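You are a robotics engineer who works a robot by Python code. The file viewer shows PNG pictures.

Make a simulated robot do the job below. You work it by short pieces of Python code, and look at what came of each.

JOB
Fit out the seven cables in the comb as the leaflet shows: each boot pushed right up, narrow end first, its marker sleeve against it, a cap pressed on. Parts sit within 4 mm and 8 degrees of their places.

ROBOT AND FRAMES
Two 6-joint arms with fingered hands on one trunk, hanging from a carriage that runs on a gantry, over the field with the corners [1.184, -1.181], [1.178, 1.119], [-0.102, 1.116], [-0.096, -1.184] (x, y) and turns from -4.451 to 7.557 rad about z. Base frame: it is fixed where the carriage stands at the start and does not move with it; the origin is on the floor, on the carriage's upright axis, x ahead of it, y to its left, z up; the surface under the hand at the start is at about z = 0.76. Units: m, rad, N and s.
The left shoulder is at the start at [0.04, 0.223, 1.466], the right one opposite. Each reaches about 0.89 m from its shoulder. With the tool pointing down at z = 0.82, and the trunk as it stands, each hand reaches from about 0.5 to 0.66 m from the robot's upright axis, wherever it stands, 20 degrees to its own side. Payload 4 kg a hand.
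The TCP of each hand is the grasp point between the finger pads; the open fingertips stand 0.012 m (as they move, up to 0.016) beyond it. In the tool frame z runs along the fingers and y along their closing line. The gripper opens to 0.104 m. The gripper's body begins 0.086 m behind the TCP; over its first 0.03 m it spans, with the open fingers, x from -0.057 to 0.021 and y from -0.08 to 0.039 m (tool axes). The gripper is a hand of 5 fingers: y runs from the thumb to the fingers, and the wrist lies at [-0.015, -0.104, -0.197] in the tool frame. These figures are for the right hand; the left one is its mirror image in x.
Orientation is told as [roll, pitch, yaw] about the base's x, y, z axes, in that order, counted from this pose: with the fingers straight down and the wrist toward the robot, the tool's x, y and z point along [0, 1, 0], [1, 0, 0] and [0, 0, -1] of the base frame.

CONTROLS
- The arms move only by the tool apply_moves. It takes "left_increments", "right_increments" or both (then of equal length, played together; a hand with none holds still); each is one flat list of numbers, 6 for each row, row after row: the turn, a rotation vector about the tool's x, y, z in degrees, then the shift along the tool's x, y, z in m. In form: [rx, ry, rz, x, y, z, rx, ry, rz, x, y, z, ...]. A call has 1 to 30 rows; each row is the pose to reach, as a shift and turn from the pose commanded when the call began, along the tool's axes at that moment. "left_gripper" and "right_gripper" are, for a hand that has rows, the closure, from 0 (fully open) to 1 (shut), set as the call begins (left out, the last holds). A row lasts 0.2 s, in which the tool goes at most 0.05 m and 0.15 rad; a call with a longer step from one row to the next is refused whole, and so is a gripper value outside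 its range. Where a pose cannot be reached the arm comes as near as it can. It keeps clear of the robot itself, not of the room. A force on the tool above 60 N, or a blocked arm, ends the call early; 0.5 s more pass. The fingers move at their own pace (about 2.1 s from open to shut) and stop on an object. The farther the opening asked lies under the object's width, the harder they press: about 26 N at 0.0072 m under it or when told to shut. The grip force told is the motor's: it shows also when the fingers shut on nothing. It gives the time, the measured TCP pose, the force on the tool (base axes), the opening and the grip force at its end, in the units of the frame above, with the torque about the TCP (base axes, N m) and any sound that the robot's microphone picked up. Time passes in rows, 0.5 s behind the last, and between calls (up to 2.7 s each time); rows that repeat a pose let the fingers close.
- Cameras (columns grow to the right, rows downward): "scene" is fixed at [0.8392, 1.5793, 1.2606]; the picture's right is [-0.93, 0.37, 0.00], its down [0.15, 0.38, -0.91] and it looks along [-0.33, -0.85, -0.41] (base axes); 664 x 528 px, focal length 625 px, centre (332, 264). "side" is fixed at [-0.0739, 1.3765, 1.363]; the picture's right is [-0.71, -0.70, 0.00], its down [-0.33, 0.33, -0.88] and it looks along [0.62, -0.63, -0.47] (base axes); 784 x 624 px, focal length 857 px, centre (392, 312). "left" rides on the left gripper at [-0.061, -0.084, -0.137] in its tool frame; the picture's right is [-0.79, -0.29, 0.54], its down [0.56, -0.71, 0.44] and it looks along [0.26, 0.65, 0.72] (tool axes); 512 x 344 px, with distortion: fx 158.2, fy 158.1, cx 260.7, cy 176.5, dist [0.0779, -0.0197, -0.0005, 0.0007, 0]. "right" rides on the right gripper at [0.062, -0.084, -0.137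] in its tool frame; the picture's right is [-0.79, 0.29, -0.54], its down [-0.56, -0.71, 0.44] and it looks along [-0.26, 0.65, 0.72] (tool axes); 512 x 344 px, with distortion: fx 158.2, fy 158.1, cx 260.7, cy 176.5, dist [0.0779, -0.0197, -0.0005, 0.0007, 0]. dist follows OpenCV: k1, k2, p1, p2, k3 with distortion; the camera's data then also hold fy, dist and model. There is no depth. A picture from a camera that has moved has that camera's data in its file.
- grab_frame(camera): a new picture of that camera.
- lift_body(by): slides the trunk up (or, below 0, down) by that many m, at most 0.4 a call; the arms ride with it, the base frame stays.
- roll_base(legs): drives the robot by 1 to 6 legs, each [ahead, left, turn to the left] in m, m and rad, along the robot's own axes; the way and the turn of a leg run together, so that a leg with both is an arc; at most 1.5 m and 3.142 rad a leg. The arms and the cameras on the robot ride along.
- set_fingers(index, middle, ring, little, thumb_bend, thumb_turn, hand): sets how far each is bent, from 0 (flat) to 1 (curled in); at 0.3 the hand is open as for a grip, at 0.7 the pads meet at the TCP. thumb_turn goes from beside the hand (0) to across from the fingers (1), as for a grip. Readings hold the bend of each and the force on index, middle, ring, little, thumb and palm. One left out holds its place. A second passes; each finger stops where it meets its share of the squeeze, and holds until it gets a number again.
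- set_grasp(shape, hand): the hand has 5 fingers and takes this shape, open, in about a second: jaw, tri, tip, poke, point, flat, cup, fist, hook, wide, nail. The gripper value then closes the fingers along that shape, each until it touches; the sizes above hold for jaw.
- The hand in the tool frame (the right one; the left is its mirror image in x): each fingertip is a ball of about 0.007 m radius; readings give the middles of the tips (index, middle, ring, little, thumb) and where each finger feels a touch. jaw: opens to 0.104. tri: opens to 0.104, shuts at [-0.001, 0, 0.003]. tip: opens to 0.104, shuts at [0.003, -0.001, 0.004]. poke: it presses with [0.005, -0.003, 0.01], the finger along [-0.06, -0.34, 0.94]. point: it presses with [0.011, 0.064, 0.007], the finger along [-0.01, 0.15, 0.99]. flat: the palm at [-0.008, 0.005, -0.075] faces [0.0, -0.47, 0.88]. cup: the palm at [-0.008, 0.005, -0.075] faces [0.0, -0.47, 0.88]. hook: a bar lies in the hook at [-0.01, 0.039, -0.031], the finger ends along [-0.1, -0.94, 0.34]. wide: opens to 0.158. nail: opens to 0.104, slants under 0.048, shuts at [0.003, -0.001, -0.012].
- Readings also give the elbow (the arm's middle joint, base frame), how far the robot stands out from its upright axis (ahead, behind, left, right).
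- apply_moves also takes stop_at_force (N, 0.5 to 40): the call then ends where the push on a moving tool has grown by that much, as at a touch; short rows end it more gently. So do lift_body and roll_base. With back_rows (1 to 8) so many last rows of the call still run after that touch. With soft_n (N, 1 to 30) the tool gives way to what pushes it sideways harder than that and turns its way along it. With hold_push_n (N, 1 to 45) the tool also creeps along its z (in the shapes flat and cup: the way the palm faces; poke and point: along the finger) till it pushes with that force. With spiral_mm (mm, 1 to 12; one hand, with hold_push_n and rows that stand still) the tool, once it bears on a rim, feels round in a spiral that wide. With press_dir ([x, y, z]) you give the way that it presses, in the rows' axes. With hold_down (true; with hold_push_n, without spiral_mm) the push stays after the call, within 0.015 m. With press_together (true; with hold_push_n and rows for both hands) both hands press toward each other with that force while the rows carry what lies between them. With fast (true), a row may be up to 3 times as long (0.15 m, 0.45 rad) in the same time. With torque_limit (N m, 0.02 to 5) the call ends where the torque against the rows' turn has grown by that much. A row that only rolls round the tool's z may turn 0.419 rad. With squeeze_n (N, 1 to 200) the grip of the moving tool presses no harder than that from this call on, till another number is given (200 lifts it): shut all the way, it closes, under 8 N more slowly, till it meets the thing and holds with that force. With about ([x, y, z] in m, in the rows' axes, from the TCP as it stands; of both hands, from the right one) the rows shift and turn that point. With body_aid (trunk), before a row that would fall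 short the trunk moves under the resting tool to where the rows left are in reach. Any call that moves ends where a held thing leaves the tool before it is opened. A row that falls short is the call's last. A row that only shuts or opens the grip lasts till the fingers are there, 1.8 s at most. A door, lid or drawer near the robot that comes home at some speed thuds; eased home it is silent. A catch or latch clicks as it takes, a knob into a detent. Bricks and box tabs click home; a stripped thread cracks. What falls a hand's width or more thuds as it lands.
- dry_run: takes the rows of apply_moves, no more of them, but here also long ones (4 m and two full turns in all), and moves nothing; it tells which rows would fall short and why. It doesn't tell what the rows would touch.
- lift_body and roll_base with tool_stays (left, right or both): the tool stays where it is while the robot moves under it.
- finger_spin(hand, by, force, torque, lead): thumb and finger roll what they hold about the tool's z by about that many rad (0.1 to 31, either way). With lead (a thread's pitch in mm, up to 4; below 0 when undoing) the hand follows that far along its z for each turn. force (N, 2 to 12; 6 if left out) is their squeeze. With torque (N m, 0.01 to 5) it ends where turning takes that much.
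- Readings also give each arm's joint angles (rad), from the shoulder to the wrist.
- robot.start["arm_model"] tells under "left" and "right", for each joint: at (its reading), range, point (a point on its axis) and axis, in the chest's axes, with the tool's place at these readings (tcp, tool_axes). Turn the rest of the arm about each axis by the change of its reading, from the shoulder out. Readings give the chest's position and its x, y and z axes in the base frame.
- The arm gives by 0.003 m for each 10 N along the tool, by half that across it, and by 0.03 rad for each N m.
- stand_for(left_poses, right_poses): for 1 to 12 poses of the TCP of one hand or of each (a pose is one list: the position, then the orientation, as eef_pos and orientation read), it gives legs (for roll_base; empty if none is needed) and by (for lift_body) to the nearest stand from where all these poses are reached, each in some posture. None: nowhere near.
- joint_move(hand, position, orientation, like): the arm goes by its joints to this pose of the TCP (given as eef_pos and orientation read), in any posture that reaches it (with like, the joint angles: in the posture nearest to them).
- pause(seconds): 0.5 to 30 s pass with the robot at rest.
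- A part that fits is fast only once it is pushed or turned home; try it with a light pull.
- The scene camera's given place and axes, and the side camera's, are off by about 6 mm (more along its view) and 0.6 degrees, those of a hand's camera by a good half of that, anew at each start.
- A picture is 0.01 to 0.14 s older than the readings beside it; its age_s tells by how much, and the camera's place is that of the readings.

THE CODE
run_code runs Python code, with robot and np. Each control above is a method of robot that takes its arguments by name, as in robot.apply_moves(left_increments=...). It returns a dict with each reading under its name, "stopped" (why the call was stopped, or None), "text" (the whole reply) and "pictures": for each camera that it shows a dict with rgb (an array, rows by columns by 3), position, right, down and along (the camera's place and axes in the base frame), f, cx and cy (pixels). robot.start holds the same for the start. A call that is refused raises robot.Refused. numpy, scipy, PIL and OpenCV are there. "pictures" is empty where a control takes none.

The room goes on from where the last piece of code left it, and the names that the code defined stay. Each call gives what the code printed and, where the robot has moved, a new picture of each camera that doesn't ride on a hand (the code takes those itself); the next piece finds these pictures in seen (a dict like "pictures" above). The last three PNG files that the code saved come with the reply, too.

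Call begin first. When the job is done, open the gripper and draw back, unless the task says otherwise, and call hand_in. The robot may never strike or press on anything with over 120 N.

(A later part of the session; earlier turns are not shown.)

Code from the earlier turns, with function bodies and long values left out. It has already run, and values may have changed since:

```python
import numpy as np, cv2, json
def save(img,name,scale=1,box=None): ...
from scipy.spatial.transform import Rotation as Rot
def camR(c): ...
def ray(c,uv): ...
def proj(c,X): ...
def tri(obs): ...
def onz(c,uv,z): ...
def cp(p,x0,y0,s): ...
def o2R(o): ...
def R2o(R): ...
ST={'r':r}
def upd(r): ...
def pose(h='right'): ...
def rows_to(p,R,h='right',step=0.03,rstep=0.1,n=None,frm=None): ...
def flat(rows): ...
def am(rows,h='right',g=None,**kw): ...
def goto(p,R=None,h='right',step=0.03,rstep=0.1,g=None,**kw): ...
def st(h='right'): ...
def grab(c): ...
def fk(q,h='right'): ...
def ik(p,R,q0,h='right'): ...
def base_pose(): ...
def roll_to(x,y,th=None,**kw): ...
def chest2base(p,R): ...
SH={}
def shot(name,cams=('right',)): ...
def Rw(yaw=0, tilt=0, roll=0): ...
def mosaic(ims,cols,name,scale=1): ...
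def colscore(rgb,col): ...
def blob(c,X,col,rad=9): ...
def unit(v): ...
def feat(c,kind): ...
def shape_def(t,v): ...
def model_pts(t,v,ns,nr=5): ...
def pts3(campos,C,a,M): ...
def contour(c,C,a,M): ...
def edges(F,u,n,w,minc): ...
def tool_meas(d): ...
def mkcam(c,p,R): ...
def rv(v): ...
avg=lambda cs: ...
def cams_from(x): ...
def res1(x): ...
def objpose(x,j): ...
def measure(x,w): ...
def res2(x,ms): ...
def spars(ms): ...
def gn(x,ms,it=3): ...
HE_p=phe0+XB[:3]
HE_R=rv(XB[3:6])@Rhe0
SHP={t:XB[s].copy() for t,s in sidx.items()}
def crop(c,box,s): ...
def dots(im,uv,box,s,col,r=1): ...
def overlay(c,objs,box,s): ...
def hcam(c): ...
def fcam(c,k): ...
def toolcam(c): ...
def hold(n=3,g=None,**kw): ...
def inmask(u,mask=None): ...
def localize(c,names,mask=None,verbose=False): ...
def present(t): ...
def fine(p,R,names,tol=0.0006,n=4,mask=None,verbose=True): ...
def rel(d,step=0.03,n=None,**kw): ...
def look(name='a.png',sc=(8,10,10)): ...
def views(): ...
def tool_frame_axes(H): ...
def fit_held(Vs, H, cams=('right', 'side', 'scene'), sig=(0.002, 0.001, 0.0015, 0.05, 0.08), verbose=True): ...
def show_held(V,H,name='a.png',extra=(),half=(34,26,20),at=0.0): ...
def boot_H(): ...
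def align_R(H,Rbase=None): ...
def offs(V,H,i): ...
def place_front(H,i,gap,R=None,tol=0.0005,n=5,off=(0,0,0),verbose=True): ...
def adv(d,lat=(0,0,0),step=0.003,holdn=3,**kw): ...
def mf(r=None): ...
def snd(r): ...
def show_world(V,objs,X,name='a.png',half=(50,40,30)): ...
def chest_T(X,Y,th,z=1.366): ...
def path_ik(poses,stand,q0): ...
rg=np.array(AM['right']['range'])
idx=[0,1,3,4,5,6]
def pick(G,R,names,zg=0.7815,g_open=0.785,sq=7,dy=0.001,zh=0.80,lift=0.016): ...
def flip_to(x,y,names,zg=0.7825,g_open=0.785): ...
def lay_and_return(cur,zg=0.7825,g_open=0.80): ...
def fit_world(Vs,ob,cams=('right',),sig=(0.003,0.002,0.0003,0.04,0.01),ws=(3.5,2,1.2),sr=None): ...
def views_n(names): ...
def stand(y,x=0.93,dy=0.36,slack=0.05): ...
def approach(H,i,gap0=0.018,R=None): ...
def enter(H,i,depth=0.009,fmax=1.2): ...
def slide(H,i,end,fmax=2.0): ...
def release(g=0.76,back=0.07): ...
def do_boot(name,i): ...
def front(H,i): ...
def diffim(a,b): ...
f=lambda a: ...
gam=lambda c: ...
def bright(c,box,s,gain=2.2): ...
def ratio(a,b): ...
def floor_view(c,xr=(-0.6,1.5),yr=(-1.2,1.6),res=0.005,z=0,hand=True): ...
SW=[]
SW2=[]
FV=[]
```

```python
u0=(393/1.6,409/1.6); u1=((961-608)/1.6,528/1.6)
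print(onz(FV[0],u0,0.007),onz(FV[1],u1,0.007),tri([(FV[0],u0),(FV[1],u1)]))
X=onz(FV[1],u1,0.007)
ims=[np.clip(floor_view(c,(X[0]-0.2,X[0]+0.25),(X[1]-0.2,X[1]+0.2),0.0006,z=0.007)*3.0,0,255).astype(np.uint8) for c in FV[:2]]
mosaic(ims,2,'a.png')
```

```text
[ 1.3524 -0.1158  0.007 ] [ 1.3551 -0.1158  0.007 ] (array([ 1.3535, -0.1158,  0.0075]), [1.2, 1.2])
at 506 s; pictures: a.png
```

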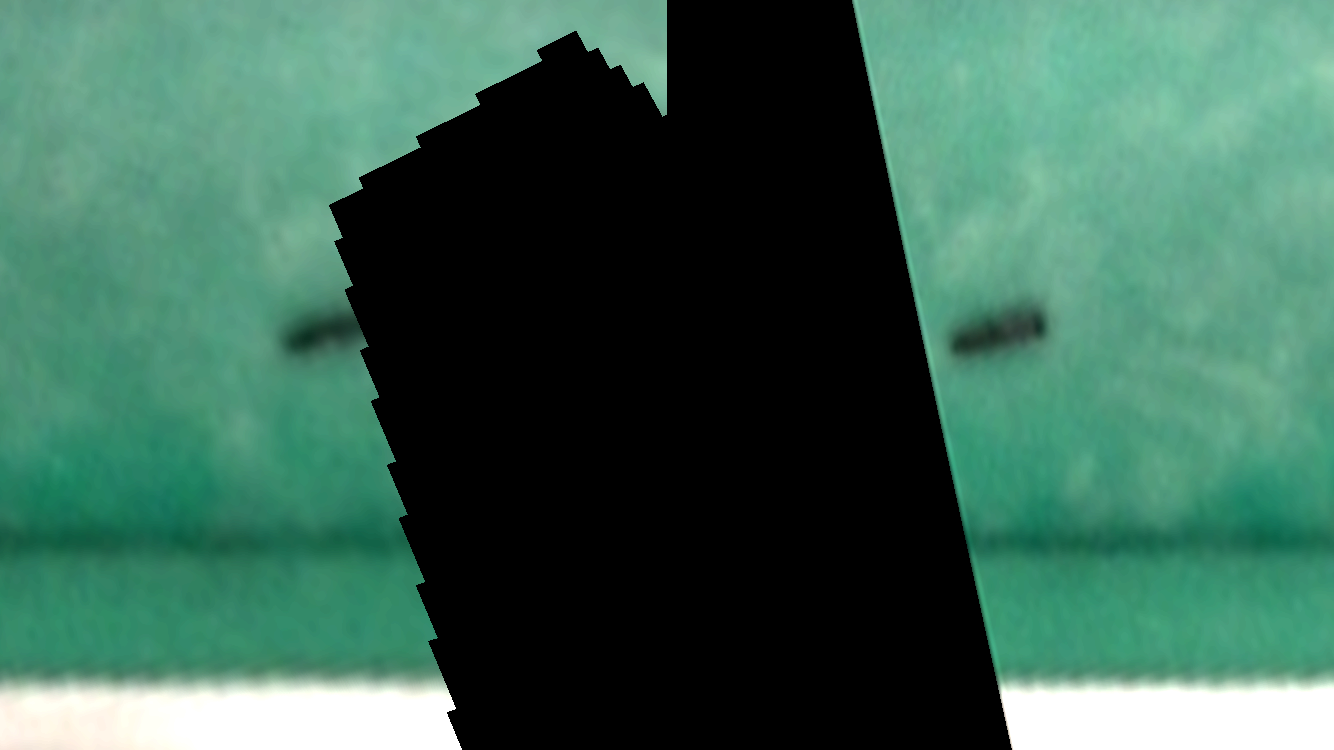

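```python
FB=np.array([1.354,-0.116,0.0075]); fa=unit([-0.24,0.97,0])
yawF=np.arctan2(fa[1],fa[0])-np.pi/2; RF=o2R([0,0,yawF]); print(np.degrees(yawF),RF)
for zc in [0.83,0.86]:
  for xr in [0.15,0.22,0.3]:
    for yr in [-0.22,-0.3]:
        q,e=ik(np.array([xr,yr,0.011-zc]),RF,[-0.3,0.1,0,1.0,0,0,0]); pts=fk(q)[2]
        print(zc,xr,yr,round(e,4),q[idx].round(2),'elbow',pts[3].round(2),'wrist',pts[5].round(2))
for q in [[0,1.57,0,0.5,0,0,0],[-0.6,1.8,0,0.6,0,0,0],[-0.87,2.0,0,1.0,-0.4,-0.3,2.0],[-0.87,1.6,0,0.6,-0.4,-0.3,2.0]]:
    p,R,pts=fk(q,'left'); print(q,p.round(2),'elbow',pts[3].round(2),'wrist',pts[5].round(2))
print(ST['r']['chest position'],ST['r']['trunk travel left (down, up)'],ST['r']['left_joint angles'])
```

```text
13.897176315015358 [[-0.2402  0.9707  0.    ]
 [ 0.9707  0.2402  0.    ]
 [ 0.      0.     -1.    ]]
0.83 0.15 -0.22 0.0 [-0.37 -0.03  0.74 -0.46  0.29  0.22] elbow [-0.06 -0.21 -0.33] wrist [ 0.05 -0.26 -0.62]
0.83 0.15 -0.3 0.0 [-0.33  0.11  0.62 -0.54  0.41  0.4 ] elbow [-0.04 -0.26 -0.33] wrist [ 0.05 -0.34 -0.62]
0.83 0.22 -0.22 0.0 [-0.28 -0.    1.02  0.94 -0.18 -1.12] elbow [-0.03 -0.22 -0.34] wrist [ 0.12 -0.26 -0.62]
0.83 0.22 -0.3 0.0 [-0.25  0.17  0.97  1.33 -0.26 -1.38] elbow [-0.02 -0.28 -0.34] wrist [ 0.12 -0.34 -0.62]
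0.83 0.3 -0.22 0.0 [-0.08 -0.01  0.84  0.82 -0.19 -1.01] elbow [ 0.04 -0.22 -0.35] wrist [ 0.2  -0.26 -0.62]
0.83 0.3 -0.3 0.0 [-0.04  0.15  0.78  1.24 -0.28 -1.32] elbow [ 0.06 -0.28 -0.34] wrist [ 0.2  -0.34 -0.62]
0.86 0.15 -0.22 0.0 [-0.26  0.12  0.73  2.23 -0.28 -2.35] elbow [-0.02 -0.26 -0.34] wrist [ 0.05 -0.26 -0.65]
0.86 0.15 -0.3 0.0 [-0.15  0.25  0.5   2.35 -0.45 -2.42] elbow [ 0.02 -0.31 -0.33] wrist [ 0.05 -0.34 -0.65]
0.86 0.22 -0.22 0.0 [-0.13  0.08  0.71  1.83 -0.21 -1.97] elbow [ 0.03 -0.25 -0.34] wrist [ 0.12 -0.26 -0.65]
0.86 0.22 -0.3 0.0015 [ 0.02  0.23  0.38  2.22 -0.42 -2.32] elbow [ 0.08 -0.3  -0.33] wrist [ 0.12 -0.34 -0.65]
0.86 0.3 -0.22 0.0053 [ 0.13  0.08  0.43  1.89 -0.22 -2.05] elbow [ 0.12 -0.25 -0.34] wrist [ 0.2  -0.26 -0.65]
0.86 0.3 -0.3 0.0131 [ 0.15  0.19  0.4   1.84 -0.31 -1.96] elbow [ 0.12 -0.29 -0.33] wrist [ 0.2  -0.33 -0.64]
[0, 1.57, 0, 0.5, 0, 0, 0] [0.27 1.06 0.05] elbow [ 0.07  0.57 -0.  ] wrist [0.19 0.85 0.06]
[-0.6, 1.8, 0, 0.6, 0, 0, 0] [0.4  1.01 0.04] elbow [0.11 0.56 0.05] wrist [0.3  0.81 0.06]
[-0.87, 2.0, 0, 1.0, -0.4, -0.3, 2.0] [ 0.58  0.81 -0.13] elbow [0.17 0.54 0.07] wrist [ 0.43  0.67 -0.05]
[-0.87, 1.6, 0, 0.6, -0.4, -0.3, 2.0] [ 0.28  1.03 -0.17] elbow [ 0.07  0.57 -0.02] wrist [ 0.23  0.82 -0.1 ]
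[1.1612, 1.0519, 1.5151] [-0.688, 0.112] [-0.874, 2.313, 0.0, 1.998, -0.48, -1.086, 2.443]
at 506 s; pictures: none, as the robot has not moved
```

```python
def jac_min(q):
    p0,R0q,_=fk(q); J=[]
    for i in idx:
        qq=np.array(q,float); qq[i]+=1e-5; p,R,_=fk(qq); J.append(np.r_[p-p0,0.3*Rot.from_matrix(R@R0q.T).as_rotvec()]/1e-5)
    return np.linalg.svd(np.array(J))[1][-1]
res=[]
for thd in [0,20,40,60,75,90,120,150,180]:
    th=np.radians(thd); A=Rot.from_euler('z',th).as_matrix(); best=None
    for xr in [-0.2,-0.1,0,0.1,0.2,0.3]:
        for yr in [-0.15,-0.22,-0.3,-0.38]:
            B=np.array([FB[0],FB[1],0])-A@[xr,yr,0]
            ext=0.31*abs(np.sin(th))+0.11*abs(np.cos(th))
            if B[0]>1.17 or B[0]+ext>1.44 or B[0]-ext<0.76: continue
            for q0_ in ([-0.3,0.1,0,1.0,-1.0,-0.6,1.5],[-0.3,0.1,0,1.0,0,0.4,0],[-0.3,0.1,0,1.0,0,-0.6,2.8]):
                q,e=ik(np.array([xr,yr,0.011-0.835]),A.T@RF,q0_)
                if e>1e-4: continue
                marg=np.min(np.minimum(q[idx]-rg[idx,0],rg[idx,1]-q[idx])); s=jac_min(q)
                if marg>0.2 and (best is None or s>best[0]): best=(round(s,3),thd,xr,yr,B[:2].round(3),q[idx].round(2),'elbow',(B+A@fk(q)[2][3]+[0,0,0.835]).round(2))
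    print(best)
```

```text
(np.float64(0.046), 0, 0.2, -0.3, array([1.154, 0.184]), array([-0.2 ,  0.11,  0.52, -0.59,  0.39,  0.44]), 'elbow', array([ 1.16, -0.08,  0.49]))
(np.float64(0.039), 20, 0.2, -0.38, array([1.036, 0.173]), array([-0.16,  0.16,  0.48, -0.15,  0.32,  0.34]), 'elbow', array([ 1.15, -0.08,  0.49]))
(np.float64(0.045), 40, 0.2, -0.15, array([ 1.104, -0.13 ]), array([-0.22, -0.1 ,  0.5 , -2.32, -0.47,  2.67]), 'elbow', array([ 1.22, -0.28,  0.49]))
(np.float64(0.043), 60, 0.1, -0.22, array([ 1.113, -0.093]), array([-0.45, -0.1 ,  1.05,  1.7 ,  0.51, -1.12]), 'elbow', array([ 1.23, -0.26,  0.51]))
(np.float64(0.056), 75, 0.2, -0.22, array([ 1.09 , -0.252]), array([-0.21, -0.1 ,  0.93,  1.98,  0.71, -1.2 ]), 'elbow', array([ 1.27, -0.3 ,  0.49]))
None
(np.float64(0.079), 120, 0, -0.3, array([ 1.094, -0.266]), array([-0.45,  0.03,  0.99,  2.37,  0.92, -0.68]), 'elbow', array([ 1.34, -0.22,  0.51]))
(np.float64(0.05), 150, -0.2, -0.3, array([ 1.031, -0.276]), array([-0.54,  0.07,  0.68,  2.58,  0.71, -0.21]), 'elbow', array([ 1.25, -0.12,  0.53]))
None
at 506 s; pictures: none, as the robot has not moved
```

```python
res=[]
for thd in [30,45,60,75]:
    th=np.radians(thd); A=Rot.from_euler('z',th).as_matrix()
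    for xr in [0.15,0.2,0.25,0.3]:
        for yr in [-0.15,-0.2,-0.25,-0.3]:
            B=np.array([FB[0],FB[1],0])-A@[xr,yr,0]
            ext=0.31*abs(np.sin(th))+0.11*abs(np.cos(th))
            if B[0]>1.17 or B[0]+ext>1.42 or B[0]-ext<0.77: continue
            q=[-0.4,0,0,1.7,-0.6,-1.0,1.2]; smin=9; mm=9; ok=True; qs=[]
            for z_ in np.linspace(-0.62,-0.822,6):
                q,e=ik(np.array([xr,yr,z_]),A.T@RF,q); qs.append(q)
                if e>1e-4: ok=False;break
                smin=min(smin,jac_min(q)); mm=min(mm,np.min(np.minimum(q[idx]-rg[idx,0],rg[idx,1]-q[idx])))
            if ok: res.append((round(smin,3),round(mm,2),thd,xr,yr,B[:2].round(3),qs[0][idx].round(2),q[idx].round(2),(B+A@fk(q)[2][3]+[0,0,0.833]).round(2)))
for x_ in sorted(res,key=lambda a:-a[0])[:10]: print(x_)
for q in [[0.9,0.0,0,0.7,0,-0.3,0],[0.6,0.1,0,1.2,0,-0.3,0],[0.3,0.05,0,1.3,0,-0.5,0],[0.3,0.3,0,1.3,0,-0.5,0]]:
    p,R,pts=fk(q,'left'); print(q,p.round(2),'elbow',pts[3].round(2),'wrist',pts[5].round(2))
```

```text
(np.float64(0.042), np.float64(0.04), 45, 0.2, -0.2, array([ 1.071, -0.116]), array([-0.74, -0.36,  1.73, -0.97, -0.47,  0.98]), array([-0.25, -0.05,  0.57, -2.19, -0.43,  2.65]), array([ 1.21, -0.27,  0.49]))
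(np.float64(0.036), np.float64(0.06), 45, 0.15, -0.2, array([ 1.107, -0.081]), array([-0.87, -0.34,  1.73, -1.12, -0.38,  1.18]), array([-0.35, -0.04,  0.62, -2.28, -0.46,  2.75]), array([ 1.22, -0.26,  0.5 ]))
(np.float64(0.036), np.float64(0.18), 45, 0.15, -0.25, array([ 1.071, -0.045]), array([-0.86, -0.2 ,  1.77, -0.92, -0.43,  1.11]), array([-0.36,  0.05,  0.65, -2.3 , -0.39,  2.82]), array([ 1.2 , -0.25,  0.5 ]))
(np.float64(0.023), np.float64(0.08), 30, 0.25, -0.2, array([ 1.037, -0.068]), array([-0.62, -0.32,  1.78, -0.54, -0.52,  0.39]), array([-0.16,  0.02,  0.58, -2.5 , -0.26,  2.75]), array([ 1.16, -0.26,  0.49]))
(np.float64(0.022), np.float64(0.07), 30, 0.2, -0.2, array([ 1.081, -0.043]), array([-0.75, -0.33,  1.81, -0.56, -0.42,  0.41]), array([-0.28,  0.02,  0.66, -2.56, -0.28,  2.82]), array([ 1.18, -0.26,  0.49]))
(np.float64(0.017), np.float64(0.07), 30, 0.15, -0.2, array([ 1.124, -0.018]), array([-0.88, -0.33,  1.81, -0.64, -0.31,  0.51]), array([-0.37,  0.03,  0.71, -2.64, -0.32,  2.92]), array([ 1.19, -0.25,  0.5 ]))
[0.9, 0.0, 0, 0.7, 0, -0.3, 0] [ 0.84  0.27 -0.3 ] elbow [ 0.33  0.22 -0.19] wrist [ 0.64  0.29 -0.21]
[0.6, 0.1, 0, 1.2, 0, -0.3, 0] [ 0.78  0.34 -0.27] elbow [ 0.26  0.26 -0.27] wrist [ 0.56  0.33 -0.22]
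[0.3, 0.05, 0, 1.3, 0, -0.5, 0] [ 0.66  0.3  -0.47] elbow [ 0.17  0.24 -0.32] wrist [ 0.48  0.31 -0.34]
[0.3, 0.3, 0, 1.3, 0, -0.5, 0] [ 0.65  0.46 -0.43] elbow [ 0.17  0.32 -0.31] wrist [ 0.47  0.42 -0.3 ]
at 506 s; pictures: none, as the robot has not moved
```

```python
for thd,xr,yr in [(14,0.30,-0.21),(14,0.33,-0.21),(14,0.36,-0.21),(10,0.33,-0.21)]:
    th=np.radians(thd); A=Rot.from_euler('z',th).as_matrix(); B=np.array([FB[0],FB[1],0])-A@[xr,yr,0]
    q=[-0.4,0,0,1.7,0,-1.0,0]; print(thd,xr,yr,B)
    for z_ in [-0.62,-0.7,-0.78,-0.818,-0.825]:
        q,e=ik(np.array([xr,yr,z_]),A.T@RF,q); print('   ',z_,round(e,4),q[idx].round(2),(B+A@fk(q)[2][3])[:2].round(2))
```

```text
14 0.3 -0.21 [1.0121 0.0152 0.    ]
    -0.62 0.0 [-0.49 -0.2   1.8  -0.14 -0.67 -0.07] [ 0.96 -0.16]
    -0.7 0.0 [-0.39 -0.15  1.44 -0.19 -0.41  0.05] [ 0.99 -0.17]
    -0.78 0.0047 [-0.21 -0.08  0.89 -0.65 -0.07  0.58] [ 1.06 -0.17]
    -0.818 0.0106 [-0.06 -0.08  0.68  0.27  0.04 -0.32] [ 1.11 -0.16]
    -0.825 0.008 [-0.02 -0.08  0.62  0.44  0.07 -0.48] [ 1.12 -0.16]
14 0.33 -0.21 [0.983  0.0079 0.    ]
    -0.62 0.0 [-0.41 -0.19  1.75 -0.15 -0.7  -0.05] [ 0.96 -0.16]
    -0.7 0.0 [-0.31 -0.14  1.39 -0.2  -0.44  0.06] [ 0.99 -0.17]
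    -0.78 0.0041 [-0.13 -0.08  0.81 -0.72 -0.06  0.67] [ 1.06 -0.18]
    -0.818 0.01 [ 0.05 -0.07  0.55  0.36  0.06 -0.4 ] [ 1.12 -0.16]
    -0.825 0.006 [ 0.11 -0.08  0.45  0.48  0.11 -0.51] [ 1.14 -0.16]
14 0.36 -0.21 [0.9539 0.0007 0.    ]
    -0.62 0.0 [-0.33 -0.18  1.7  -0.16 -0.72 -0.03] [ 0.95 -0.16]
    -0.7 0.0 [-0.23 -0.14  1.33 -0.2  -0.45  0.08] [ 0.99 -0.17]
    -0.78 0.0043 [-0.05 -0.07  0.72 -0.75 -0.06  0.71] [ 1.05 -0.18]
    -0.818 0.0002 [ 0.35 -0.09  0.03  0.31  0.28 -0.33] [ 1.18 -0.14]
    -0.825 0.0 [ 0.23 -0.07  0.33  0.67  0.11 -0.69] [ 1.15 -0.16]
10 0.33 -0.21 [0.9925 0.0335 0.    ]
    -0.62 0.0 [-0.4  -0.17  1.77 -0.07 -0.72 -0.15] [ 0.96 -0.14]
    -0.7 0.0 [-0.31 -0.13  1.42 -0.07 -0.46 -0.09] [ 0.99 -0.15]
    -0.78 0.0 [-0.13 -0.09  0.9  -0.21 -0.12  0.09] [ 1.05 -0.15]
    -0.818 0.0034 [ 0.03 -0.08  0.58  0.2   0.03 -0.29] [ 1.11 -0.15]
    -0.825 0.001 [ 0.08 -0.08  0.51  0.33  0.06 -0.42] [ 1.12 -0.14]
at 506 s; pictures: none, as the robot has not moved
```

```python
for thd,xr,yr in [(-10,0.28,-0.25),(-20,0.30,-0.25),(-30,0.32,-0.22)]:
    th=np.radians(thd); A=Rot.from_euler('z',th).as_matrix(); B=np.array([FB[0],FB[1],0])-A@[xr,yr,0]
    q=[-0.4,0,0,1.7,0,-1.0,0]; print(thd,xr,yr,B)
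    for z_ in [-0.62,-0.7,-0.75,-0.79,-0.822]:
        q,e=ik(np.array([xr,yr,z_]),A.T@RF,q); print('   ',z_,round(e,4),q[idx].round(2),(B+A@fk(q)[2][3])[:2].round(2),round(jac_min(q),3))
    for ql in [[-0.7,1.0,0,0.5,0,0,0],[-0.9,1.0,0,0.4,0,0,0]]:
        p,R,pts=fk(ql,'left'); print('   left',ql,[(B+A@v+[0,0,0.83]).round(2) for v in (pts[1],pts[3],pts[5],p)])
```

```text
-10 0.28 -0.25 [1.1217 0.1788 0.    ]
    -0.62 0.0 [-0.52  0.09  1.89  0.4  -0.79 -0.55] [ 0.98 -0.05] 0.116
    -0.7 0.0 [-0.41  0.07  1.57  0.52 -0.6  -0.71] [ 1.01 -0.05] 0.092
    -0.75 0.0 [-0.31  0.07  1.33  0.65 -0.49 -0.88] [ 1.04 -0.06] 0.07
    -0.79 0.0 [-0.21  0.08  1.1   0.85 -0.4  -1.09] [ 1.08 -0.07] 0.051
    -0.822 0.0 [-0.08  0.1   0.84  1.17 -0.35 -1.43] [ 1.12 -0.08] 0.031
   left [-0.7, 1.0, 0, 0.5, 0, 0, 0] [array([1.2 , 0.39, 0.83]), array([1.15, 0.69, 0.67]), array([1.23, 0.96, 0.51]), array([1.23, 1.13, 0.37])]
   left [-0.9, 1.0, 0, 0.4, 0, 0, 0] [array([1.2 , 0.39, 0.83]), array([1.13, 0.7 , 0.69]), array([1.15, 0.98, 0.55]), array([1.11, 1.17, 0.43])]
-20 0.3 -0.25 [1.1576 0.2215 0.    ]
    -0.62 0.0 [-0.44  0.14  1.86  0.55 -0.89 -0.73] [ 0.99 -0.01] 0.115
    -0.7 0.0 [-0.33  0.11  1.53  0.66 -0.72 -0.92] [ 1.03 -0.01] 0.096
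    -0.75 0.0 [-0.24  0.11  1.28  0.78 -0.61 -1.09] [ 1.06 -0.02] 0.076
    -0.79 0.0 [-0.12  0.11  1.03  0.97 -0.53 -1.31] [ 1.1  -0.03] 0.056
    -0.822 0.0 [ 0.03  0.12  0.71  1.26 -0.47 -1.65] [ 1.14 -0.06] 0.029
   left [-0.7, 1.0, 0, 0.5, 0, 0, 0] [array([1.27, 0.42, 0.83]), array([1.28, 0.72, 0.67]), array([1.4 , 0.97, 0.51]), array([1.43, 1.14, 0.37])]
   left [-0.9, 1.0, 0, 0.4, 0, 0, 0] [array([1.27, 0.42, 0.83]), array([1.25, 0.73, 0.69]), array([1.32, 1.01, 0.55]), array([1.32, 1.2 , 0.43])]
-30 0.32 -0.22 [1.1869 0.2345 0.    ]
    -0.62 0.0 [-0.35  0.08  1.82  0.58 -1.03 -0.91] [1.02 0.04] 0.12
    -0.7 0.0 [-0.25  0.07  1.49  0.67 -0.84 -1.09] [1.05 0.03] 0.105
    -0.75 0.0 [-0.15  0.07  1.23  0.78 -0.72 -1.25] [1.08 0.01] 0.084
    -0.79 0.0 [-0.03  0.07  0.95  0.94 -0.63 -1.46] [ 1.11 -0.01] 0.059
    -0.822 0.0 [ 0.17  0.09  0.52  1.27 -0.55 -1.85] [ 1.17 -0.05] 0.016
   left [-0.7, 1.0, 0, 0.5, 0, 0, 0] [array([1.33, 0.41, 0.83]), array([1.39, 0.71, 0.67]), array([1.55, 0.93, 0.51]), array([1.62, 1.09, 0.37])]
   left [-0.9, 1.0, 0, 0.4, 0, 0, 0] [array([1.33, 0.41, 0.83]), array([1.37, 0.72, 0.69]), array([1.49, 0.98, 0.55]), array([1.51, 1.17, 0.43])]
at 506 s; pictures: none, as the robot has not moved
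```

```python
roll_to(1.16,0.2); goto([0.85,0.55,1.10],Rw(90)); roll_to(0.55,0.18)
LPARK=(np.array(ST['r']['chest axes'])@(pose('left')[0]-ST['r']['chest position']),np.array(ST['r']['chest axes'])@pose('left')[1],list(ST['r']['left_joint angles']))
roll_to(0.55,0.18,np.radians(-10)); print(ST['r']['robot x, y, heading'])
ql=[-0.9,1.0,0,0.55,0,-0.4,0]
p,R,_=fk(ql,'left'); pb,Rb=chest2base(p,R); print(pb)
r=upd(robot.joint_move(hand='left',position=list(pb),orientation=list(R2o(Rb)),like=ql)); st('left'); print(r['left_joint angles'],r['left_elbow'],r['stopped'])
c,h=base_pose(); T=c+Rot.from_euler('z',h).apply([0.28,-0.25,-0.60]); print(T)
goto(T,RF); st(); r=ST['r']; print(r['right_joint angles'],r['right_elbow'],r['stands out'],r['chest position'])
```

```text
[0.5518, 0.1785, -0.183]
[0.5419 1.1585 1.1268]
t 528.8 pos [0.5424, 1.1591, 1.1264] ori [1.718, 1.013, 0.678] F [-0.3, 0.8, -0.2]  w 0.1038 gf 0.1 ff [0.0, 0.0, 0.1, 0.0, 0.0, 0.0]
[-0.887, 0.997, 0.0, 0.538, -0.007, -0.396, -0.005] [0.5582, 0.6981, 1.3745] None
[ 0.7797 -0.1169  0.9147]
t 530.7 pos [0.7798, -0.1187, 0.9148] ori [-0.006, -0.002, 0.24] F [0.2, -0.7, 0.0]  w 0.02 gf 0.0 ff [0.0, 0.0, 0.0, 0.0, 0.0, 0.0]
[-0.539, 0.094, 0.0, 1.965, 0.387, -0.834, -0.524] [0.3946, -0.0481, 1.2088] [0.339, 0.218, 1.013, 0.354] [0.5498, 0.1797, 1.5147]
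at 531 s; pictures: scene, side
```

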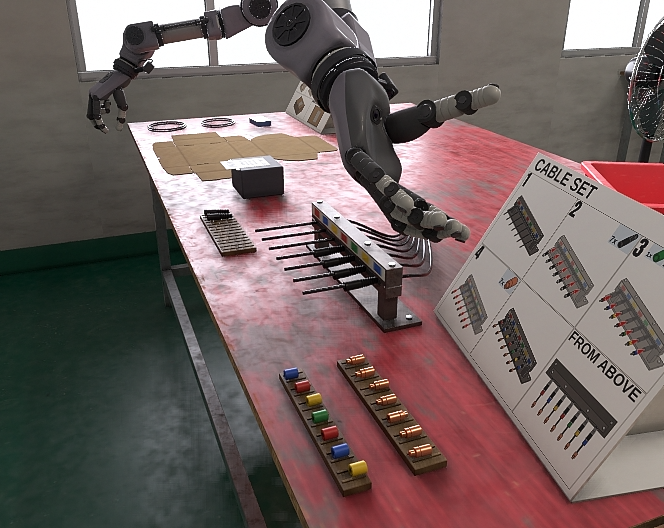

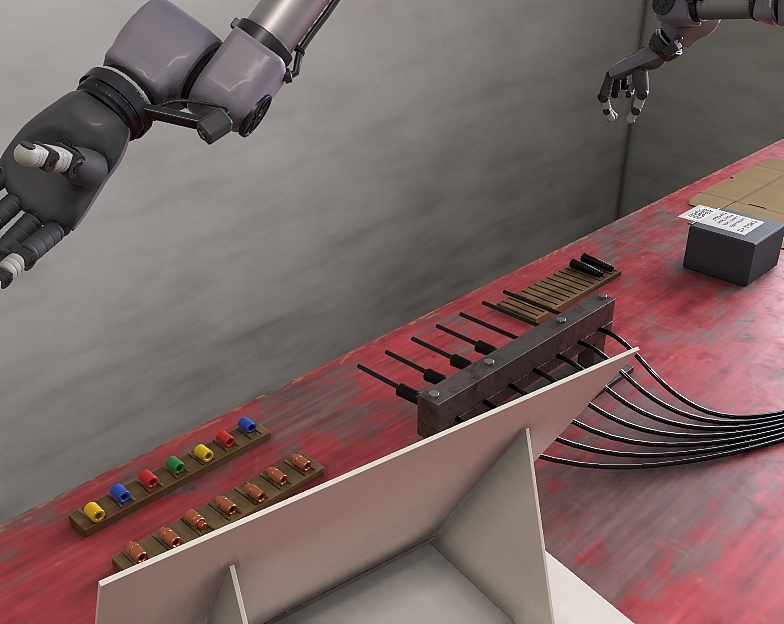

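```python
roll_to(1.115,0.18); st()
r=upd(robot.lift_body(by=-0.38)); print(r['stopped']); st(); st('left')
r=upd(robot.lift_body(by=-0.30)); print(r['stopped']); st(); st('left'); print(r['chest position'],r['trunk travel left (down, up)'])
hold(2); f1=hcam(grab('right'))
goto([FB[0]-0.005,FB[1]-0.04,0.10],RF,step=0.02); hold(3); st(); print(ST['r']['right_joint angles']); f2=hcam(grab('right'))
mosaic([bright(f1,(0,0,400,344),2,1.5),bright(f2,(0,0,400,344),2,1.5)],2,'a.png')
```

```text
t 534.1 pos [1.3399, -0.1154, 0.9141] ori [-0.004, -0.002, 0.24] F [-0.7, 0.6, -0.5]  w 0.02 gf 0.1 ff [0.0, 0.1, 0.0, 0.0, 0.0, 0.1]
None
t 539.4 pos [1.3405, -0.1149, 0.5356] ori [-0.004, -0.002, 0.24] F [-0.1, -0.1, 0.1]  w 0.02 gf 0.0 ff [0.0, 0.0, 0.0, 0.0, 0.1, 0.1]
t 539.4 pos [1.1001, 1.1616, 0.7457] ori [1.719, 1.011, 0.678] F [-0.5, 1.0, 0.2]  w 0.1038 gf 0.0 ff [0.0, 0.0, 0.0, 0.0, 0.1, 0.0]
None
t 543.6 pos [1.3414, -0.1152, 0.2354] ori [-0.004, -0.002, 0.24] F [0.0, -0.5, 0.5]  w 0.02 gf 0.0 ff [0.0, 0.0, 0.0, 0.1, 0.1, 0.0]
t 543.6 pos [1.0996, 1.1614, 0.4449] ori [1.72, 1.011, 0.678] F [-0.1, -0.8, 0.4]  w 0.1038 gf 0.1 ff [0.1, 0.0, 0.1, 0.0, 0.1, 0.1]
[1.109, 0.1821, 0.8377] [-0.008, 0.792]
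t 547.2 pos [1.3474, -0.156, 0.0994] ori [-0.004, -0.002, 0.24] F [0.2, -0.2, -0.5] [0.05, 0.14, -0.05] w 0.02 gf 0.1 ff [0.0, 0.0, 0.0, 0.0, 0.1, 0.0]
[-0.29, 0.159, 0.0, 1.342, 0.733, -0.527, -0.874]
at 547 s; pictures: scene, side, a.png
```

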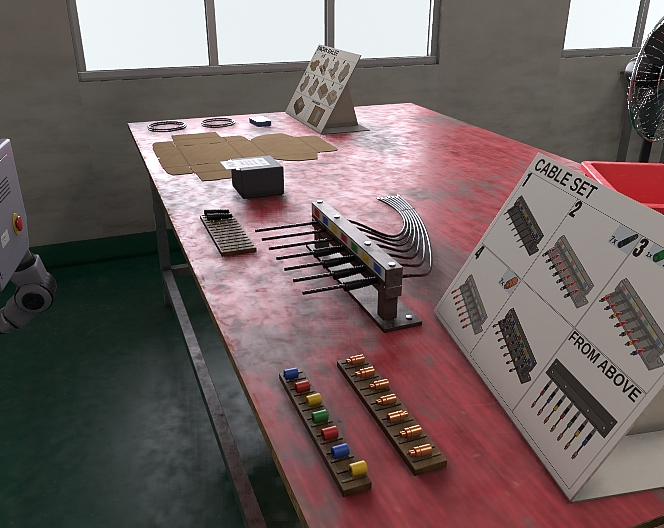

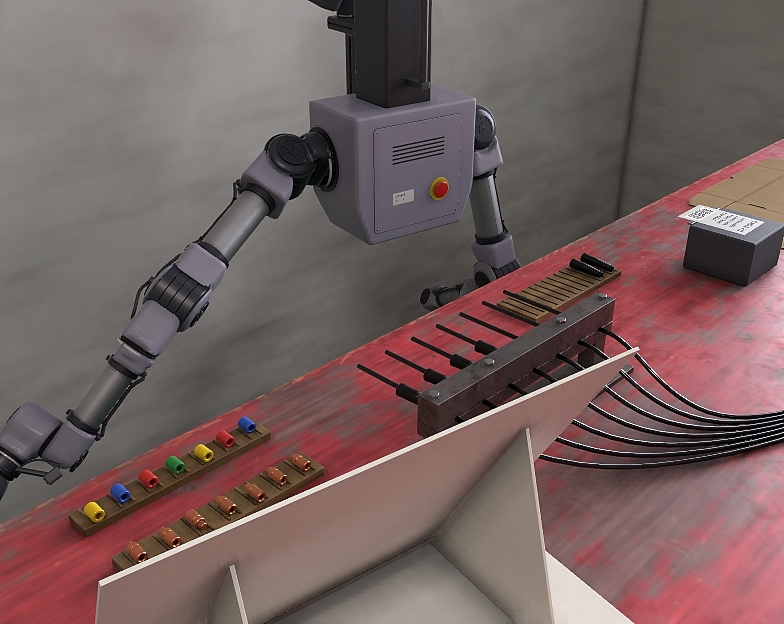

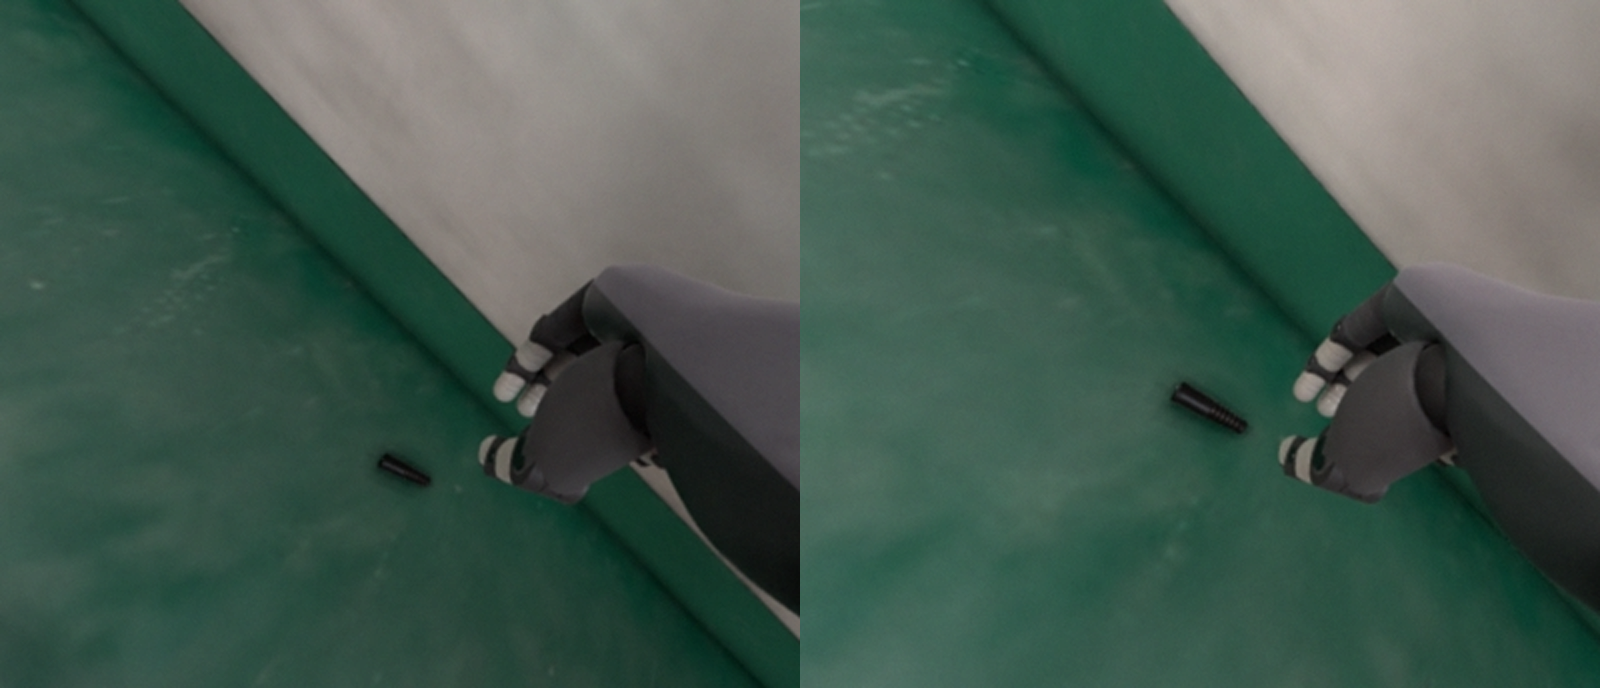

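```python
_feat0=feat
def feat(c,kind):
    key='f_'+kind
    if key not in c and kind in ('floor','cap2'):
        f=c['rgb'].astype(float)
        c[key]=-(f[...,1]-f[...,0]) if kind=='floor' else np.minimum(f[...,0]-f[...,1],45)
    return _feat0(c,kind)
def fit_any(cs,ob,sig=(0.004,0.004,0.0004,0.1,0.01),ws=(4,2.5,1.3)):
    C0,a0=ob['C'].copy(),ob['a'].copy(); z=np.zeros(5); sg=np.array(sig); e1=unit(np.cross([0,0,1],a0)); e2=np.array([0,0,1.])
    ps=lambda z:(C0+z[:3],unit(a0+z[3]*e1+z[4]*e2))
    for w in ws:
        data=[]
        for c in cs:
            C,a=ps(z); M=model_pts(ob['t'],ob['v'],6,3); u,n,ok=contour(c,C,a,M)
            if 'dist' in c: ok&=~inmask(u)
            M,u,n=M[ok],u[ok],n[ok]
            if len(M)==0: continue
            m,ok,g=edges(feat(c,ob['f']),u,n,w,ob['minc']); data.append((c,M[ok],m[ok],n[ok]))
        def f(z):
            C,a=ps(z); return np.concatenate([((proj(c,pts3(c['position'],C,a,M)[0])-m)*n).sum(1)/0.5 for c,M,m,n in data if len(M)])
        for it in range(4):
            r_=f(z); J=np.array([(f(z+1e-6*e)-r_)/1e-6 for e in np.eye(5)]).T; wt=1/(1+r_**2)
            z=z-np.linalg.solve(J.T@(J*wt[:,None])+np.diag(1/sg**2),J.T@(wt*r_)+z/sg**2)
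    o=dict(ob); o['C'],o['a']=ps(z); print('  fit',o['C'],o['a'],'n',len(r_),'med',round(np.median(np.abs(r_)),2)); return o
def bestcam():
    c=grab('right'); p,R=tool_meas({'right':c,'p':pose()[0],'R':pose()[1]}); return mkcam(c,p+R@HE_p,R@HE_R),p,R
N=onz(f2,((1243-800)/2,428/2),0.0055); W=onz(f2,((1178-800)/2,392/2),0.008); print(N,W,np.linalg.norm(W-N))
upd(robot.lift_body(by=-0.008))
fs=[]
for d,z_ in [(-0.05,0.05),(-0.04,0.035),(-0.02,0.04)]:
    T=(N+W)/2+d*unit(W-N); goto([T[0],T[1],z_],RF,step=0.015); hold(3); fs.append(bestcam()[0])
st(); print(ST['r']['right_joint angles'],ST['r']['chest position'])
fb=dict(t='boot',v=SHP['boot'],C=N,a=unit(W-N),f='floor',minc=2)
for c in fs: fit_any([c],fb)
fb=fit_any(fs,fb)
ims=[]
for c in fs:
    u=proj(c,fb['C']+0.027*fb['a'])[0]; cc=dict(c,rgb=np.clip(c['rgb']*2.0,0,255).astype(np.uint8)); ims.append(overlay(cc,[('boot',fb['C'],fb['a'],fb['v'])],(u[0]-40,u[1]-35,u[0]+40,u[1]+35),7))
mosaic(ims,3,'a.png')
```

```text
[ 1.3628 -0.1438  0.0055] [ 1.3481 -0.0922  0.008 ] 0.05366448507160665
t 554.7 pos [1.3622, -0.1362, 0.0398] ori [-0.006, -0.003, 0.241] F [1.1, 0.0, 0.5] [-0.07, -0.18, 0.15] w 0.02 gf 0.3 ff [0.0, 0.1, 0.0, 0.1, 0.1, 0.0]
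[-0.136, 0.11, 0.0, 1.033, 0.901, -0.421, -1.124] [1.1088, 0.1822, 0.8287]
  fit [ 1.3637 -0.1438  0.0055] [-0.2676  0.9624  0.0457] n 30 med 0.41
  fit [ 1.3631 -0.1429  0.0055] [-0.2701  0.9618  0.0451] n 30 med 0.42
  fit [ 1.3643 -0.1433  0.0055] [-0.2687  0.9621  0.0457] n 25 med 0.37
  fit [ 1.3637 -0.1434  0.0054] [-0.265   0.9632  0.0441] n 85 med 0.74
at 555 s; pictures: scene, side, a.png
```

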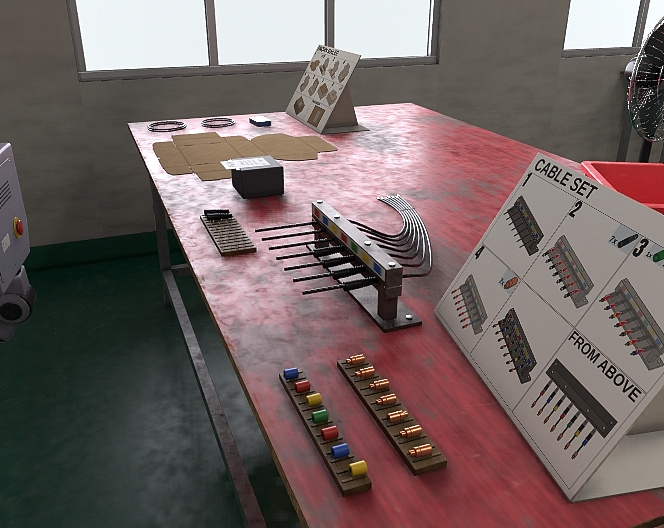

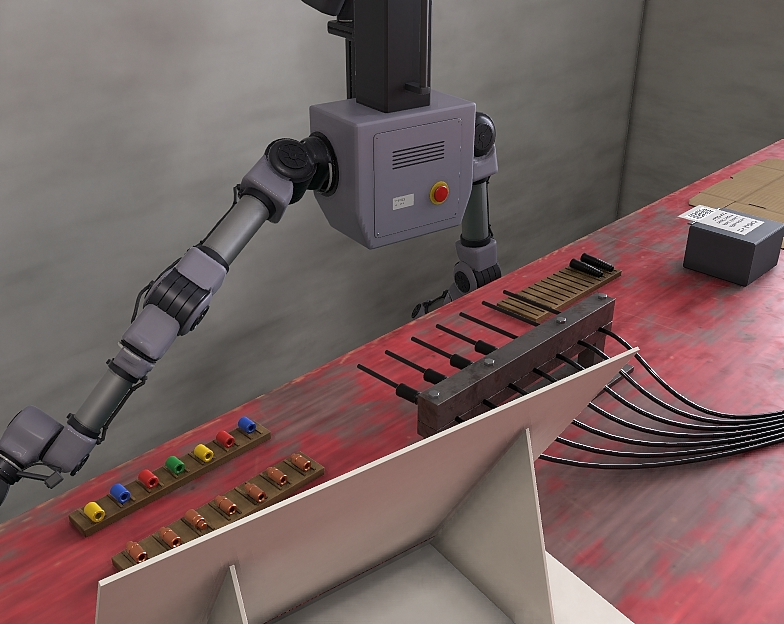

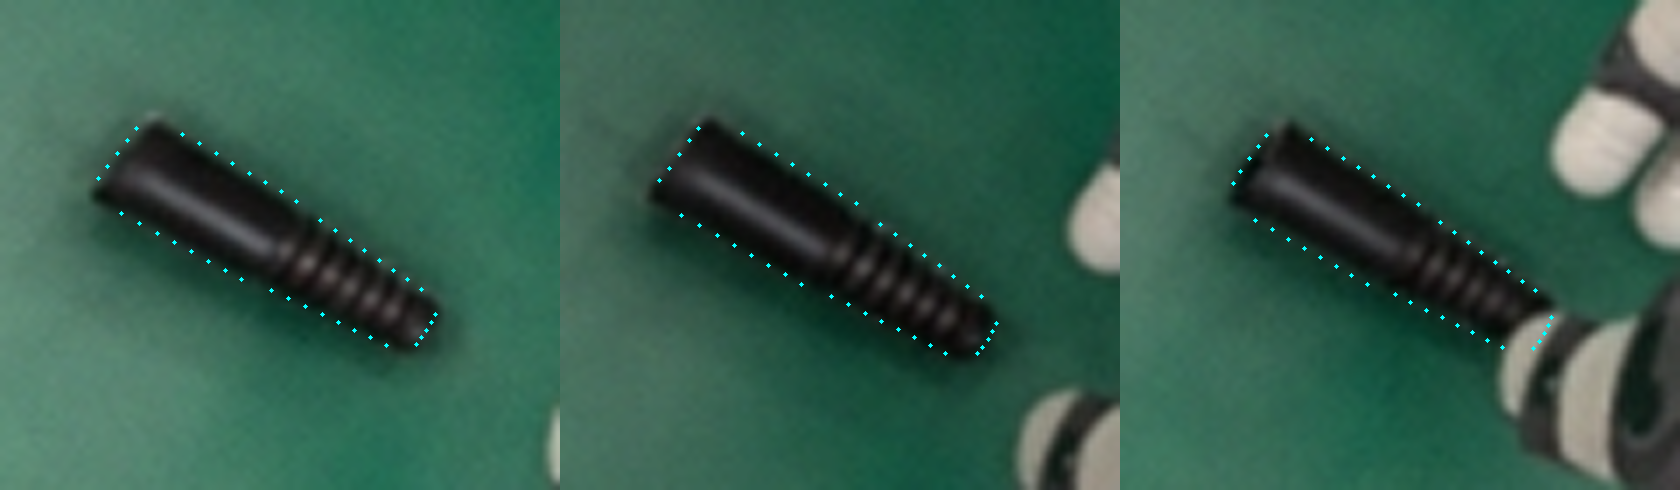

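```python
G=fb['C']+0.0395*fb['a']; RF=o2R([0,0,np.arctan2(fb['a'][1],fb['a'][0])-np.pi/2])
T=G+0.001*RF[:,1]
goto([T[0],T[1],0.032],RF,step=0.01,g=0.76); hold(5)
for k in range(2):
    c,p,R=bestcam(); d=np.array([T[0],T[1],0.032])-p; print(d*1000)
    if np.abs(d[:2]).max()<0.001: break
    rel([0.8*d[0],0.8*d[1],0]); hold(1)
r=rel([0,0,-0.024],step=0.002,stop_at_force=2.5); r=hold(3); c,p,R=bestcam(); print(p,(T-p)*1000,mf(),r['right_finger forces'],r['right_fingertips'])
save(bright(c,(200,160,290,250),7,1.6),'a.png')
```

```text
[0.286  0.9597 0.6306]
  STOPPED: stopped in row 12 (right hand): the force on the tool changed by as much as was asked; the commanded pose now lies on the row's line, as far along as the tool got
[ 1.3542 -0.1073  0.0116] [ 0.0035  2.277  -4.5208] [-0.16  0.16  0.66] [0.2, 0.0, 0.1, 0.0, 0.0, 0.0] [[0.0069, 0.0202, 0.0048], [-0.0109, 0.0191, 0.0043], [-0.0256, -0.0068, -0.0558], [-0.042, -0.0102, -0.062], [-0.0002, -0.0202, 0.0021]]
at 561 s; pictures: scene, side, a.png
```

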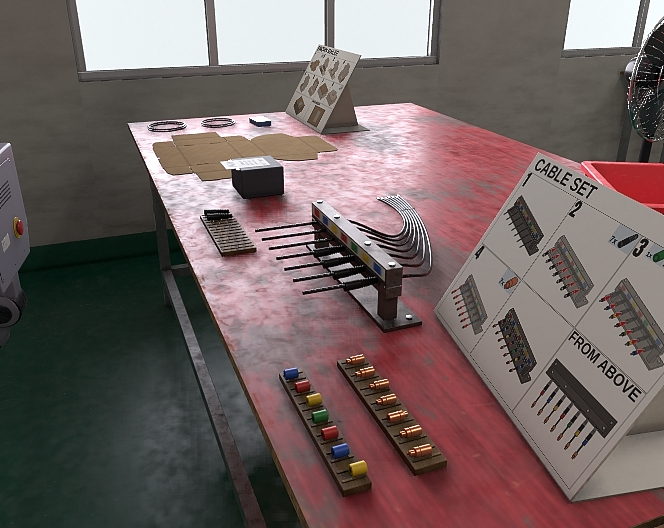

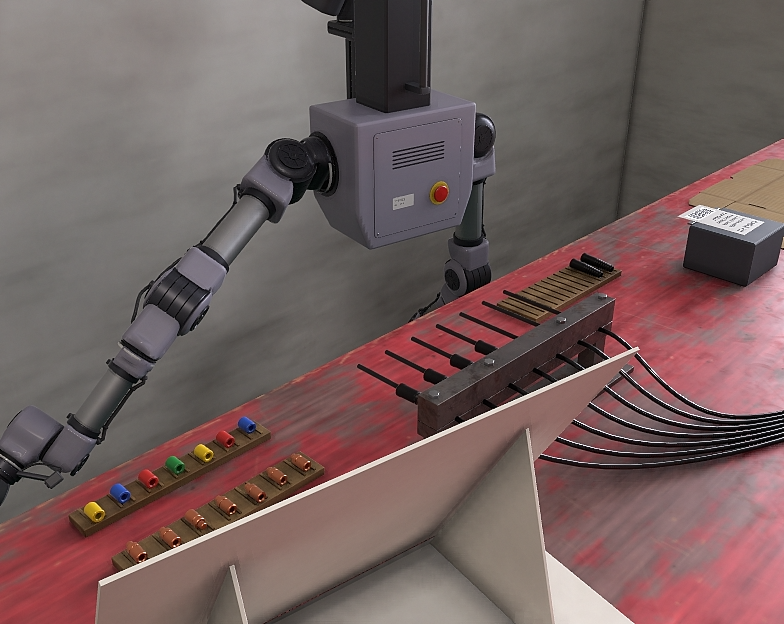

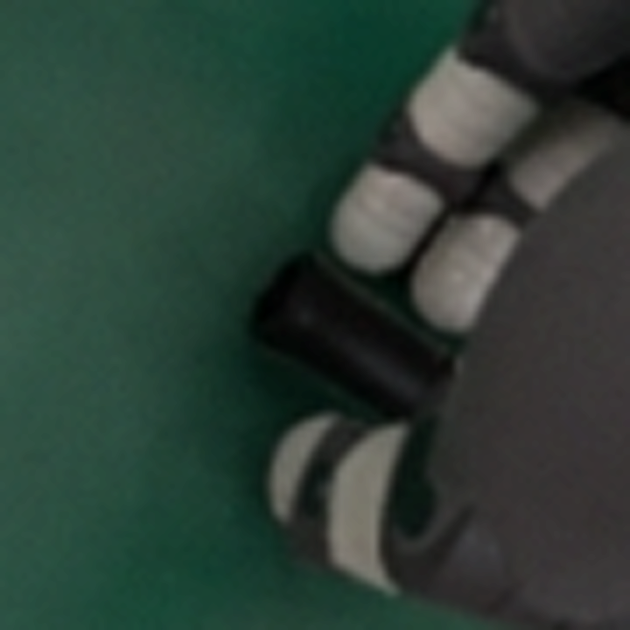

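```python
rel(0.002*fb['a']*[1,1,0]); hold(2)
hold(1,g=1.0,squeeze_n=4.5); r=hold(6); st(); print(r.get('right_touch'))
r=rel([0,0,0.009],step=0.003)
ims=[]
def gripinfo():
    r=ST['r']; t=r.get('right_touch'); t=None if t is None else [None if v is None else [round(a*1000,1) for a in v] for v in t]
    print('  t',r['time_s'],'w',r['right_gripper_width'],'gf',r['right_grip_force'],r['right_finger forces'],t,r['stopped'],snd(r))
for k in range(4):
    gripinfo(); ims.append(bright(grab('right'),(225,175,280,235),7,1.8)); upd(robot.pause(seconds=4))
gripinfo(); ims.append(bright(grab('right'),(225,175,280,235),7,1.8))
mosaic(ims,5,'a.png',0.9)
```

```text
t 563.9 pos [1.3528, -0.1043, 0.0112] ori [0.0, 0.007, 0.269] F [-0.2, 0.3, 1.7] [-0.45, 0.12, 2.25] w 0.0086 gf 4.6 ff [2.8, 3.0, 0.0, 0.0, 6.9, 0.0]
[[0.0068, 0.0076, 0.0059], [-0.0101, 0.0057, 0.0039], None, None, [0.0005, -0.0109, 0.0052]]
  t 564.9 w 0.0085 gf 4.3 [2.6, 2.8, 0.1, 0.0, 5.5, 0.0] [[6.3, 6.8, 3.9], [-9.9, 6.3, 4.0], None, None, [0.0, -9.2, 2.9]] None []
  t 568.9 w 0.0085 gf 4.2 [2.7, 3.1, 0.0, 0.0, 5.5, 0.0] [[7.3, 7.2, 3.9], [-10.7, 6.2, 3.9], None, None, [-0.2, -9.4, 3.1]] None []
  t 572.9 w 0.0085 gf 4.4 [2.5, 2.9, 0.0, 0.0, 5.5, 0.0] [[7.3, 7.0, 3.7], [-10.0, 5.9, 4.0], None, None, [0.2, -9.5, 3.7]] None []
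  t 576.9 w 0.0085 gf 4.8 [2.7, 2.6, 0.1, 0.1, 5.4, 0.1] [[6.9, 7.5, 4.8], [-10.6, 6.2, 4.8], None, None, [-0.1, -9.7, 3.1]] None []
  t 580.9 w 0.0085 gf 4.1 [2.6, 2.9, 0.0, 0.0, 5.5, 0.0] [[7.2, 7.0, 4.3], [-9.9, 5.0, 3.8], None, None, [-0.3, -9.0, 2.9]] None []
at 581 s; pictures: scene, side, a.png
```

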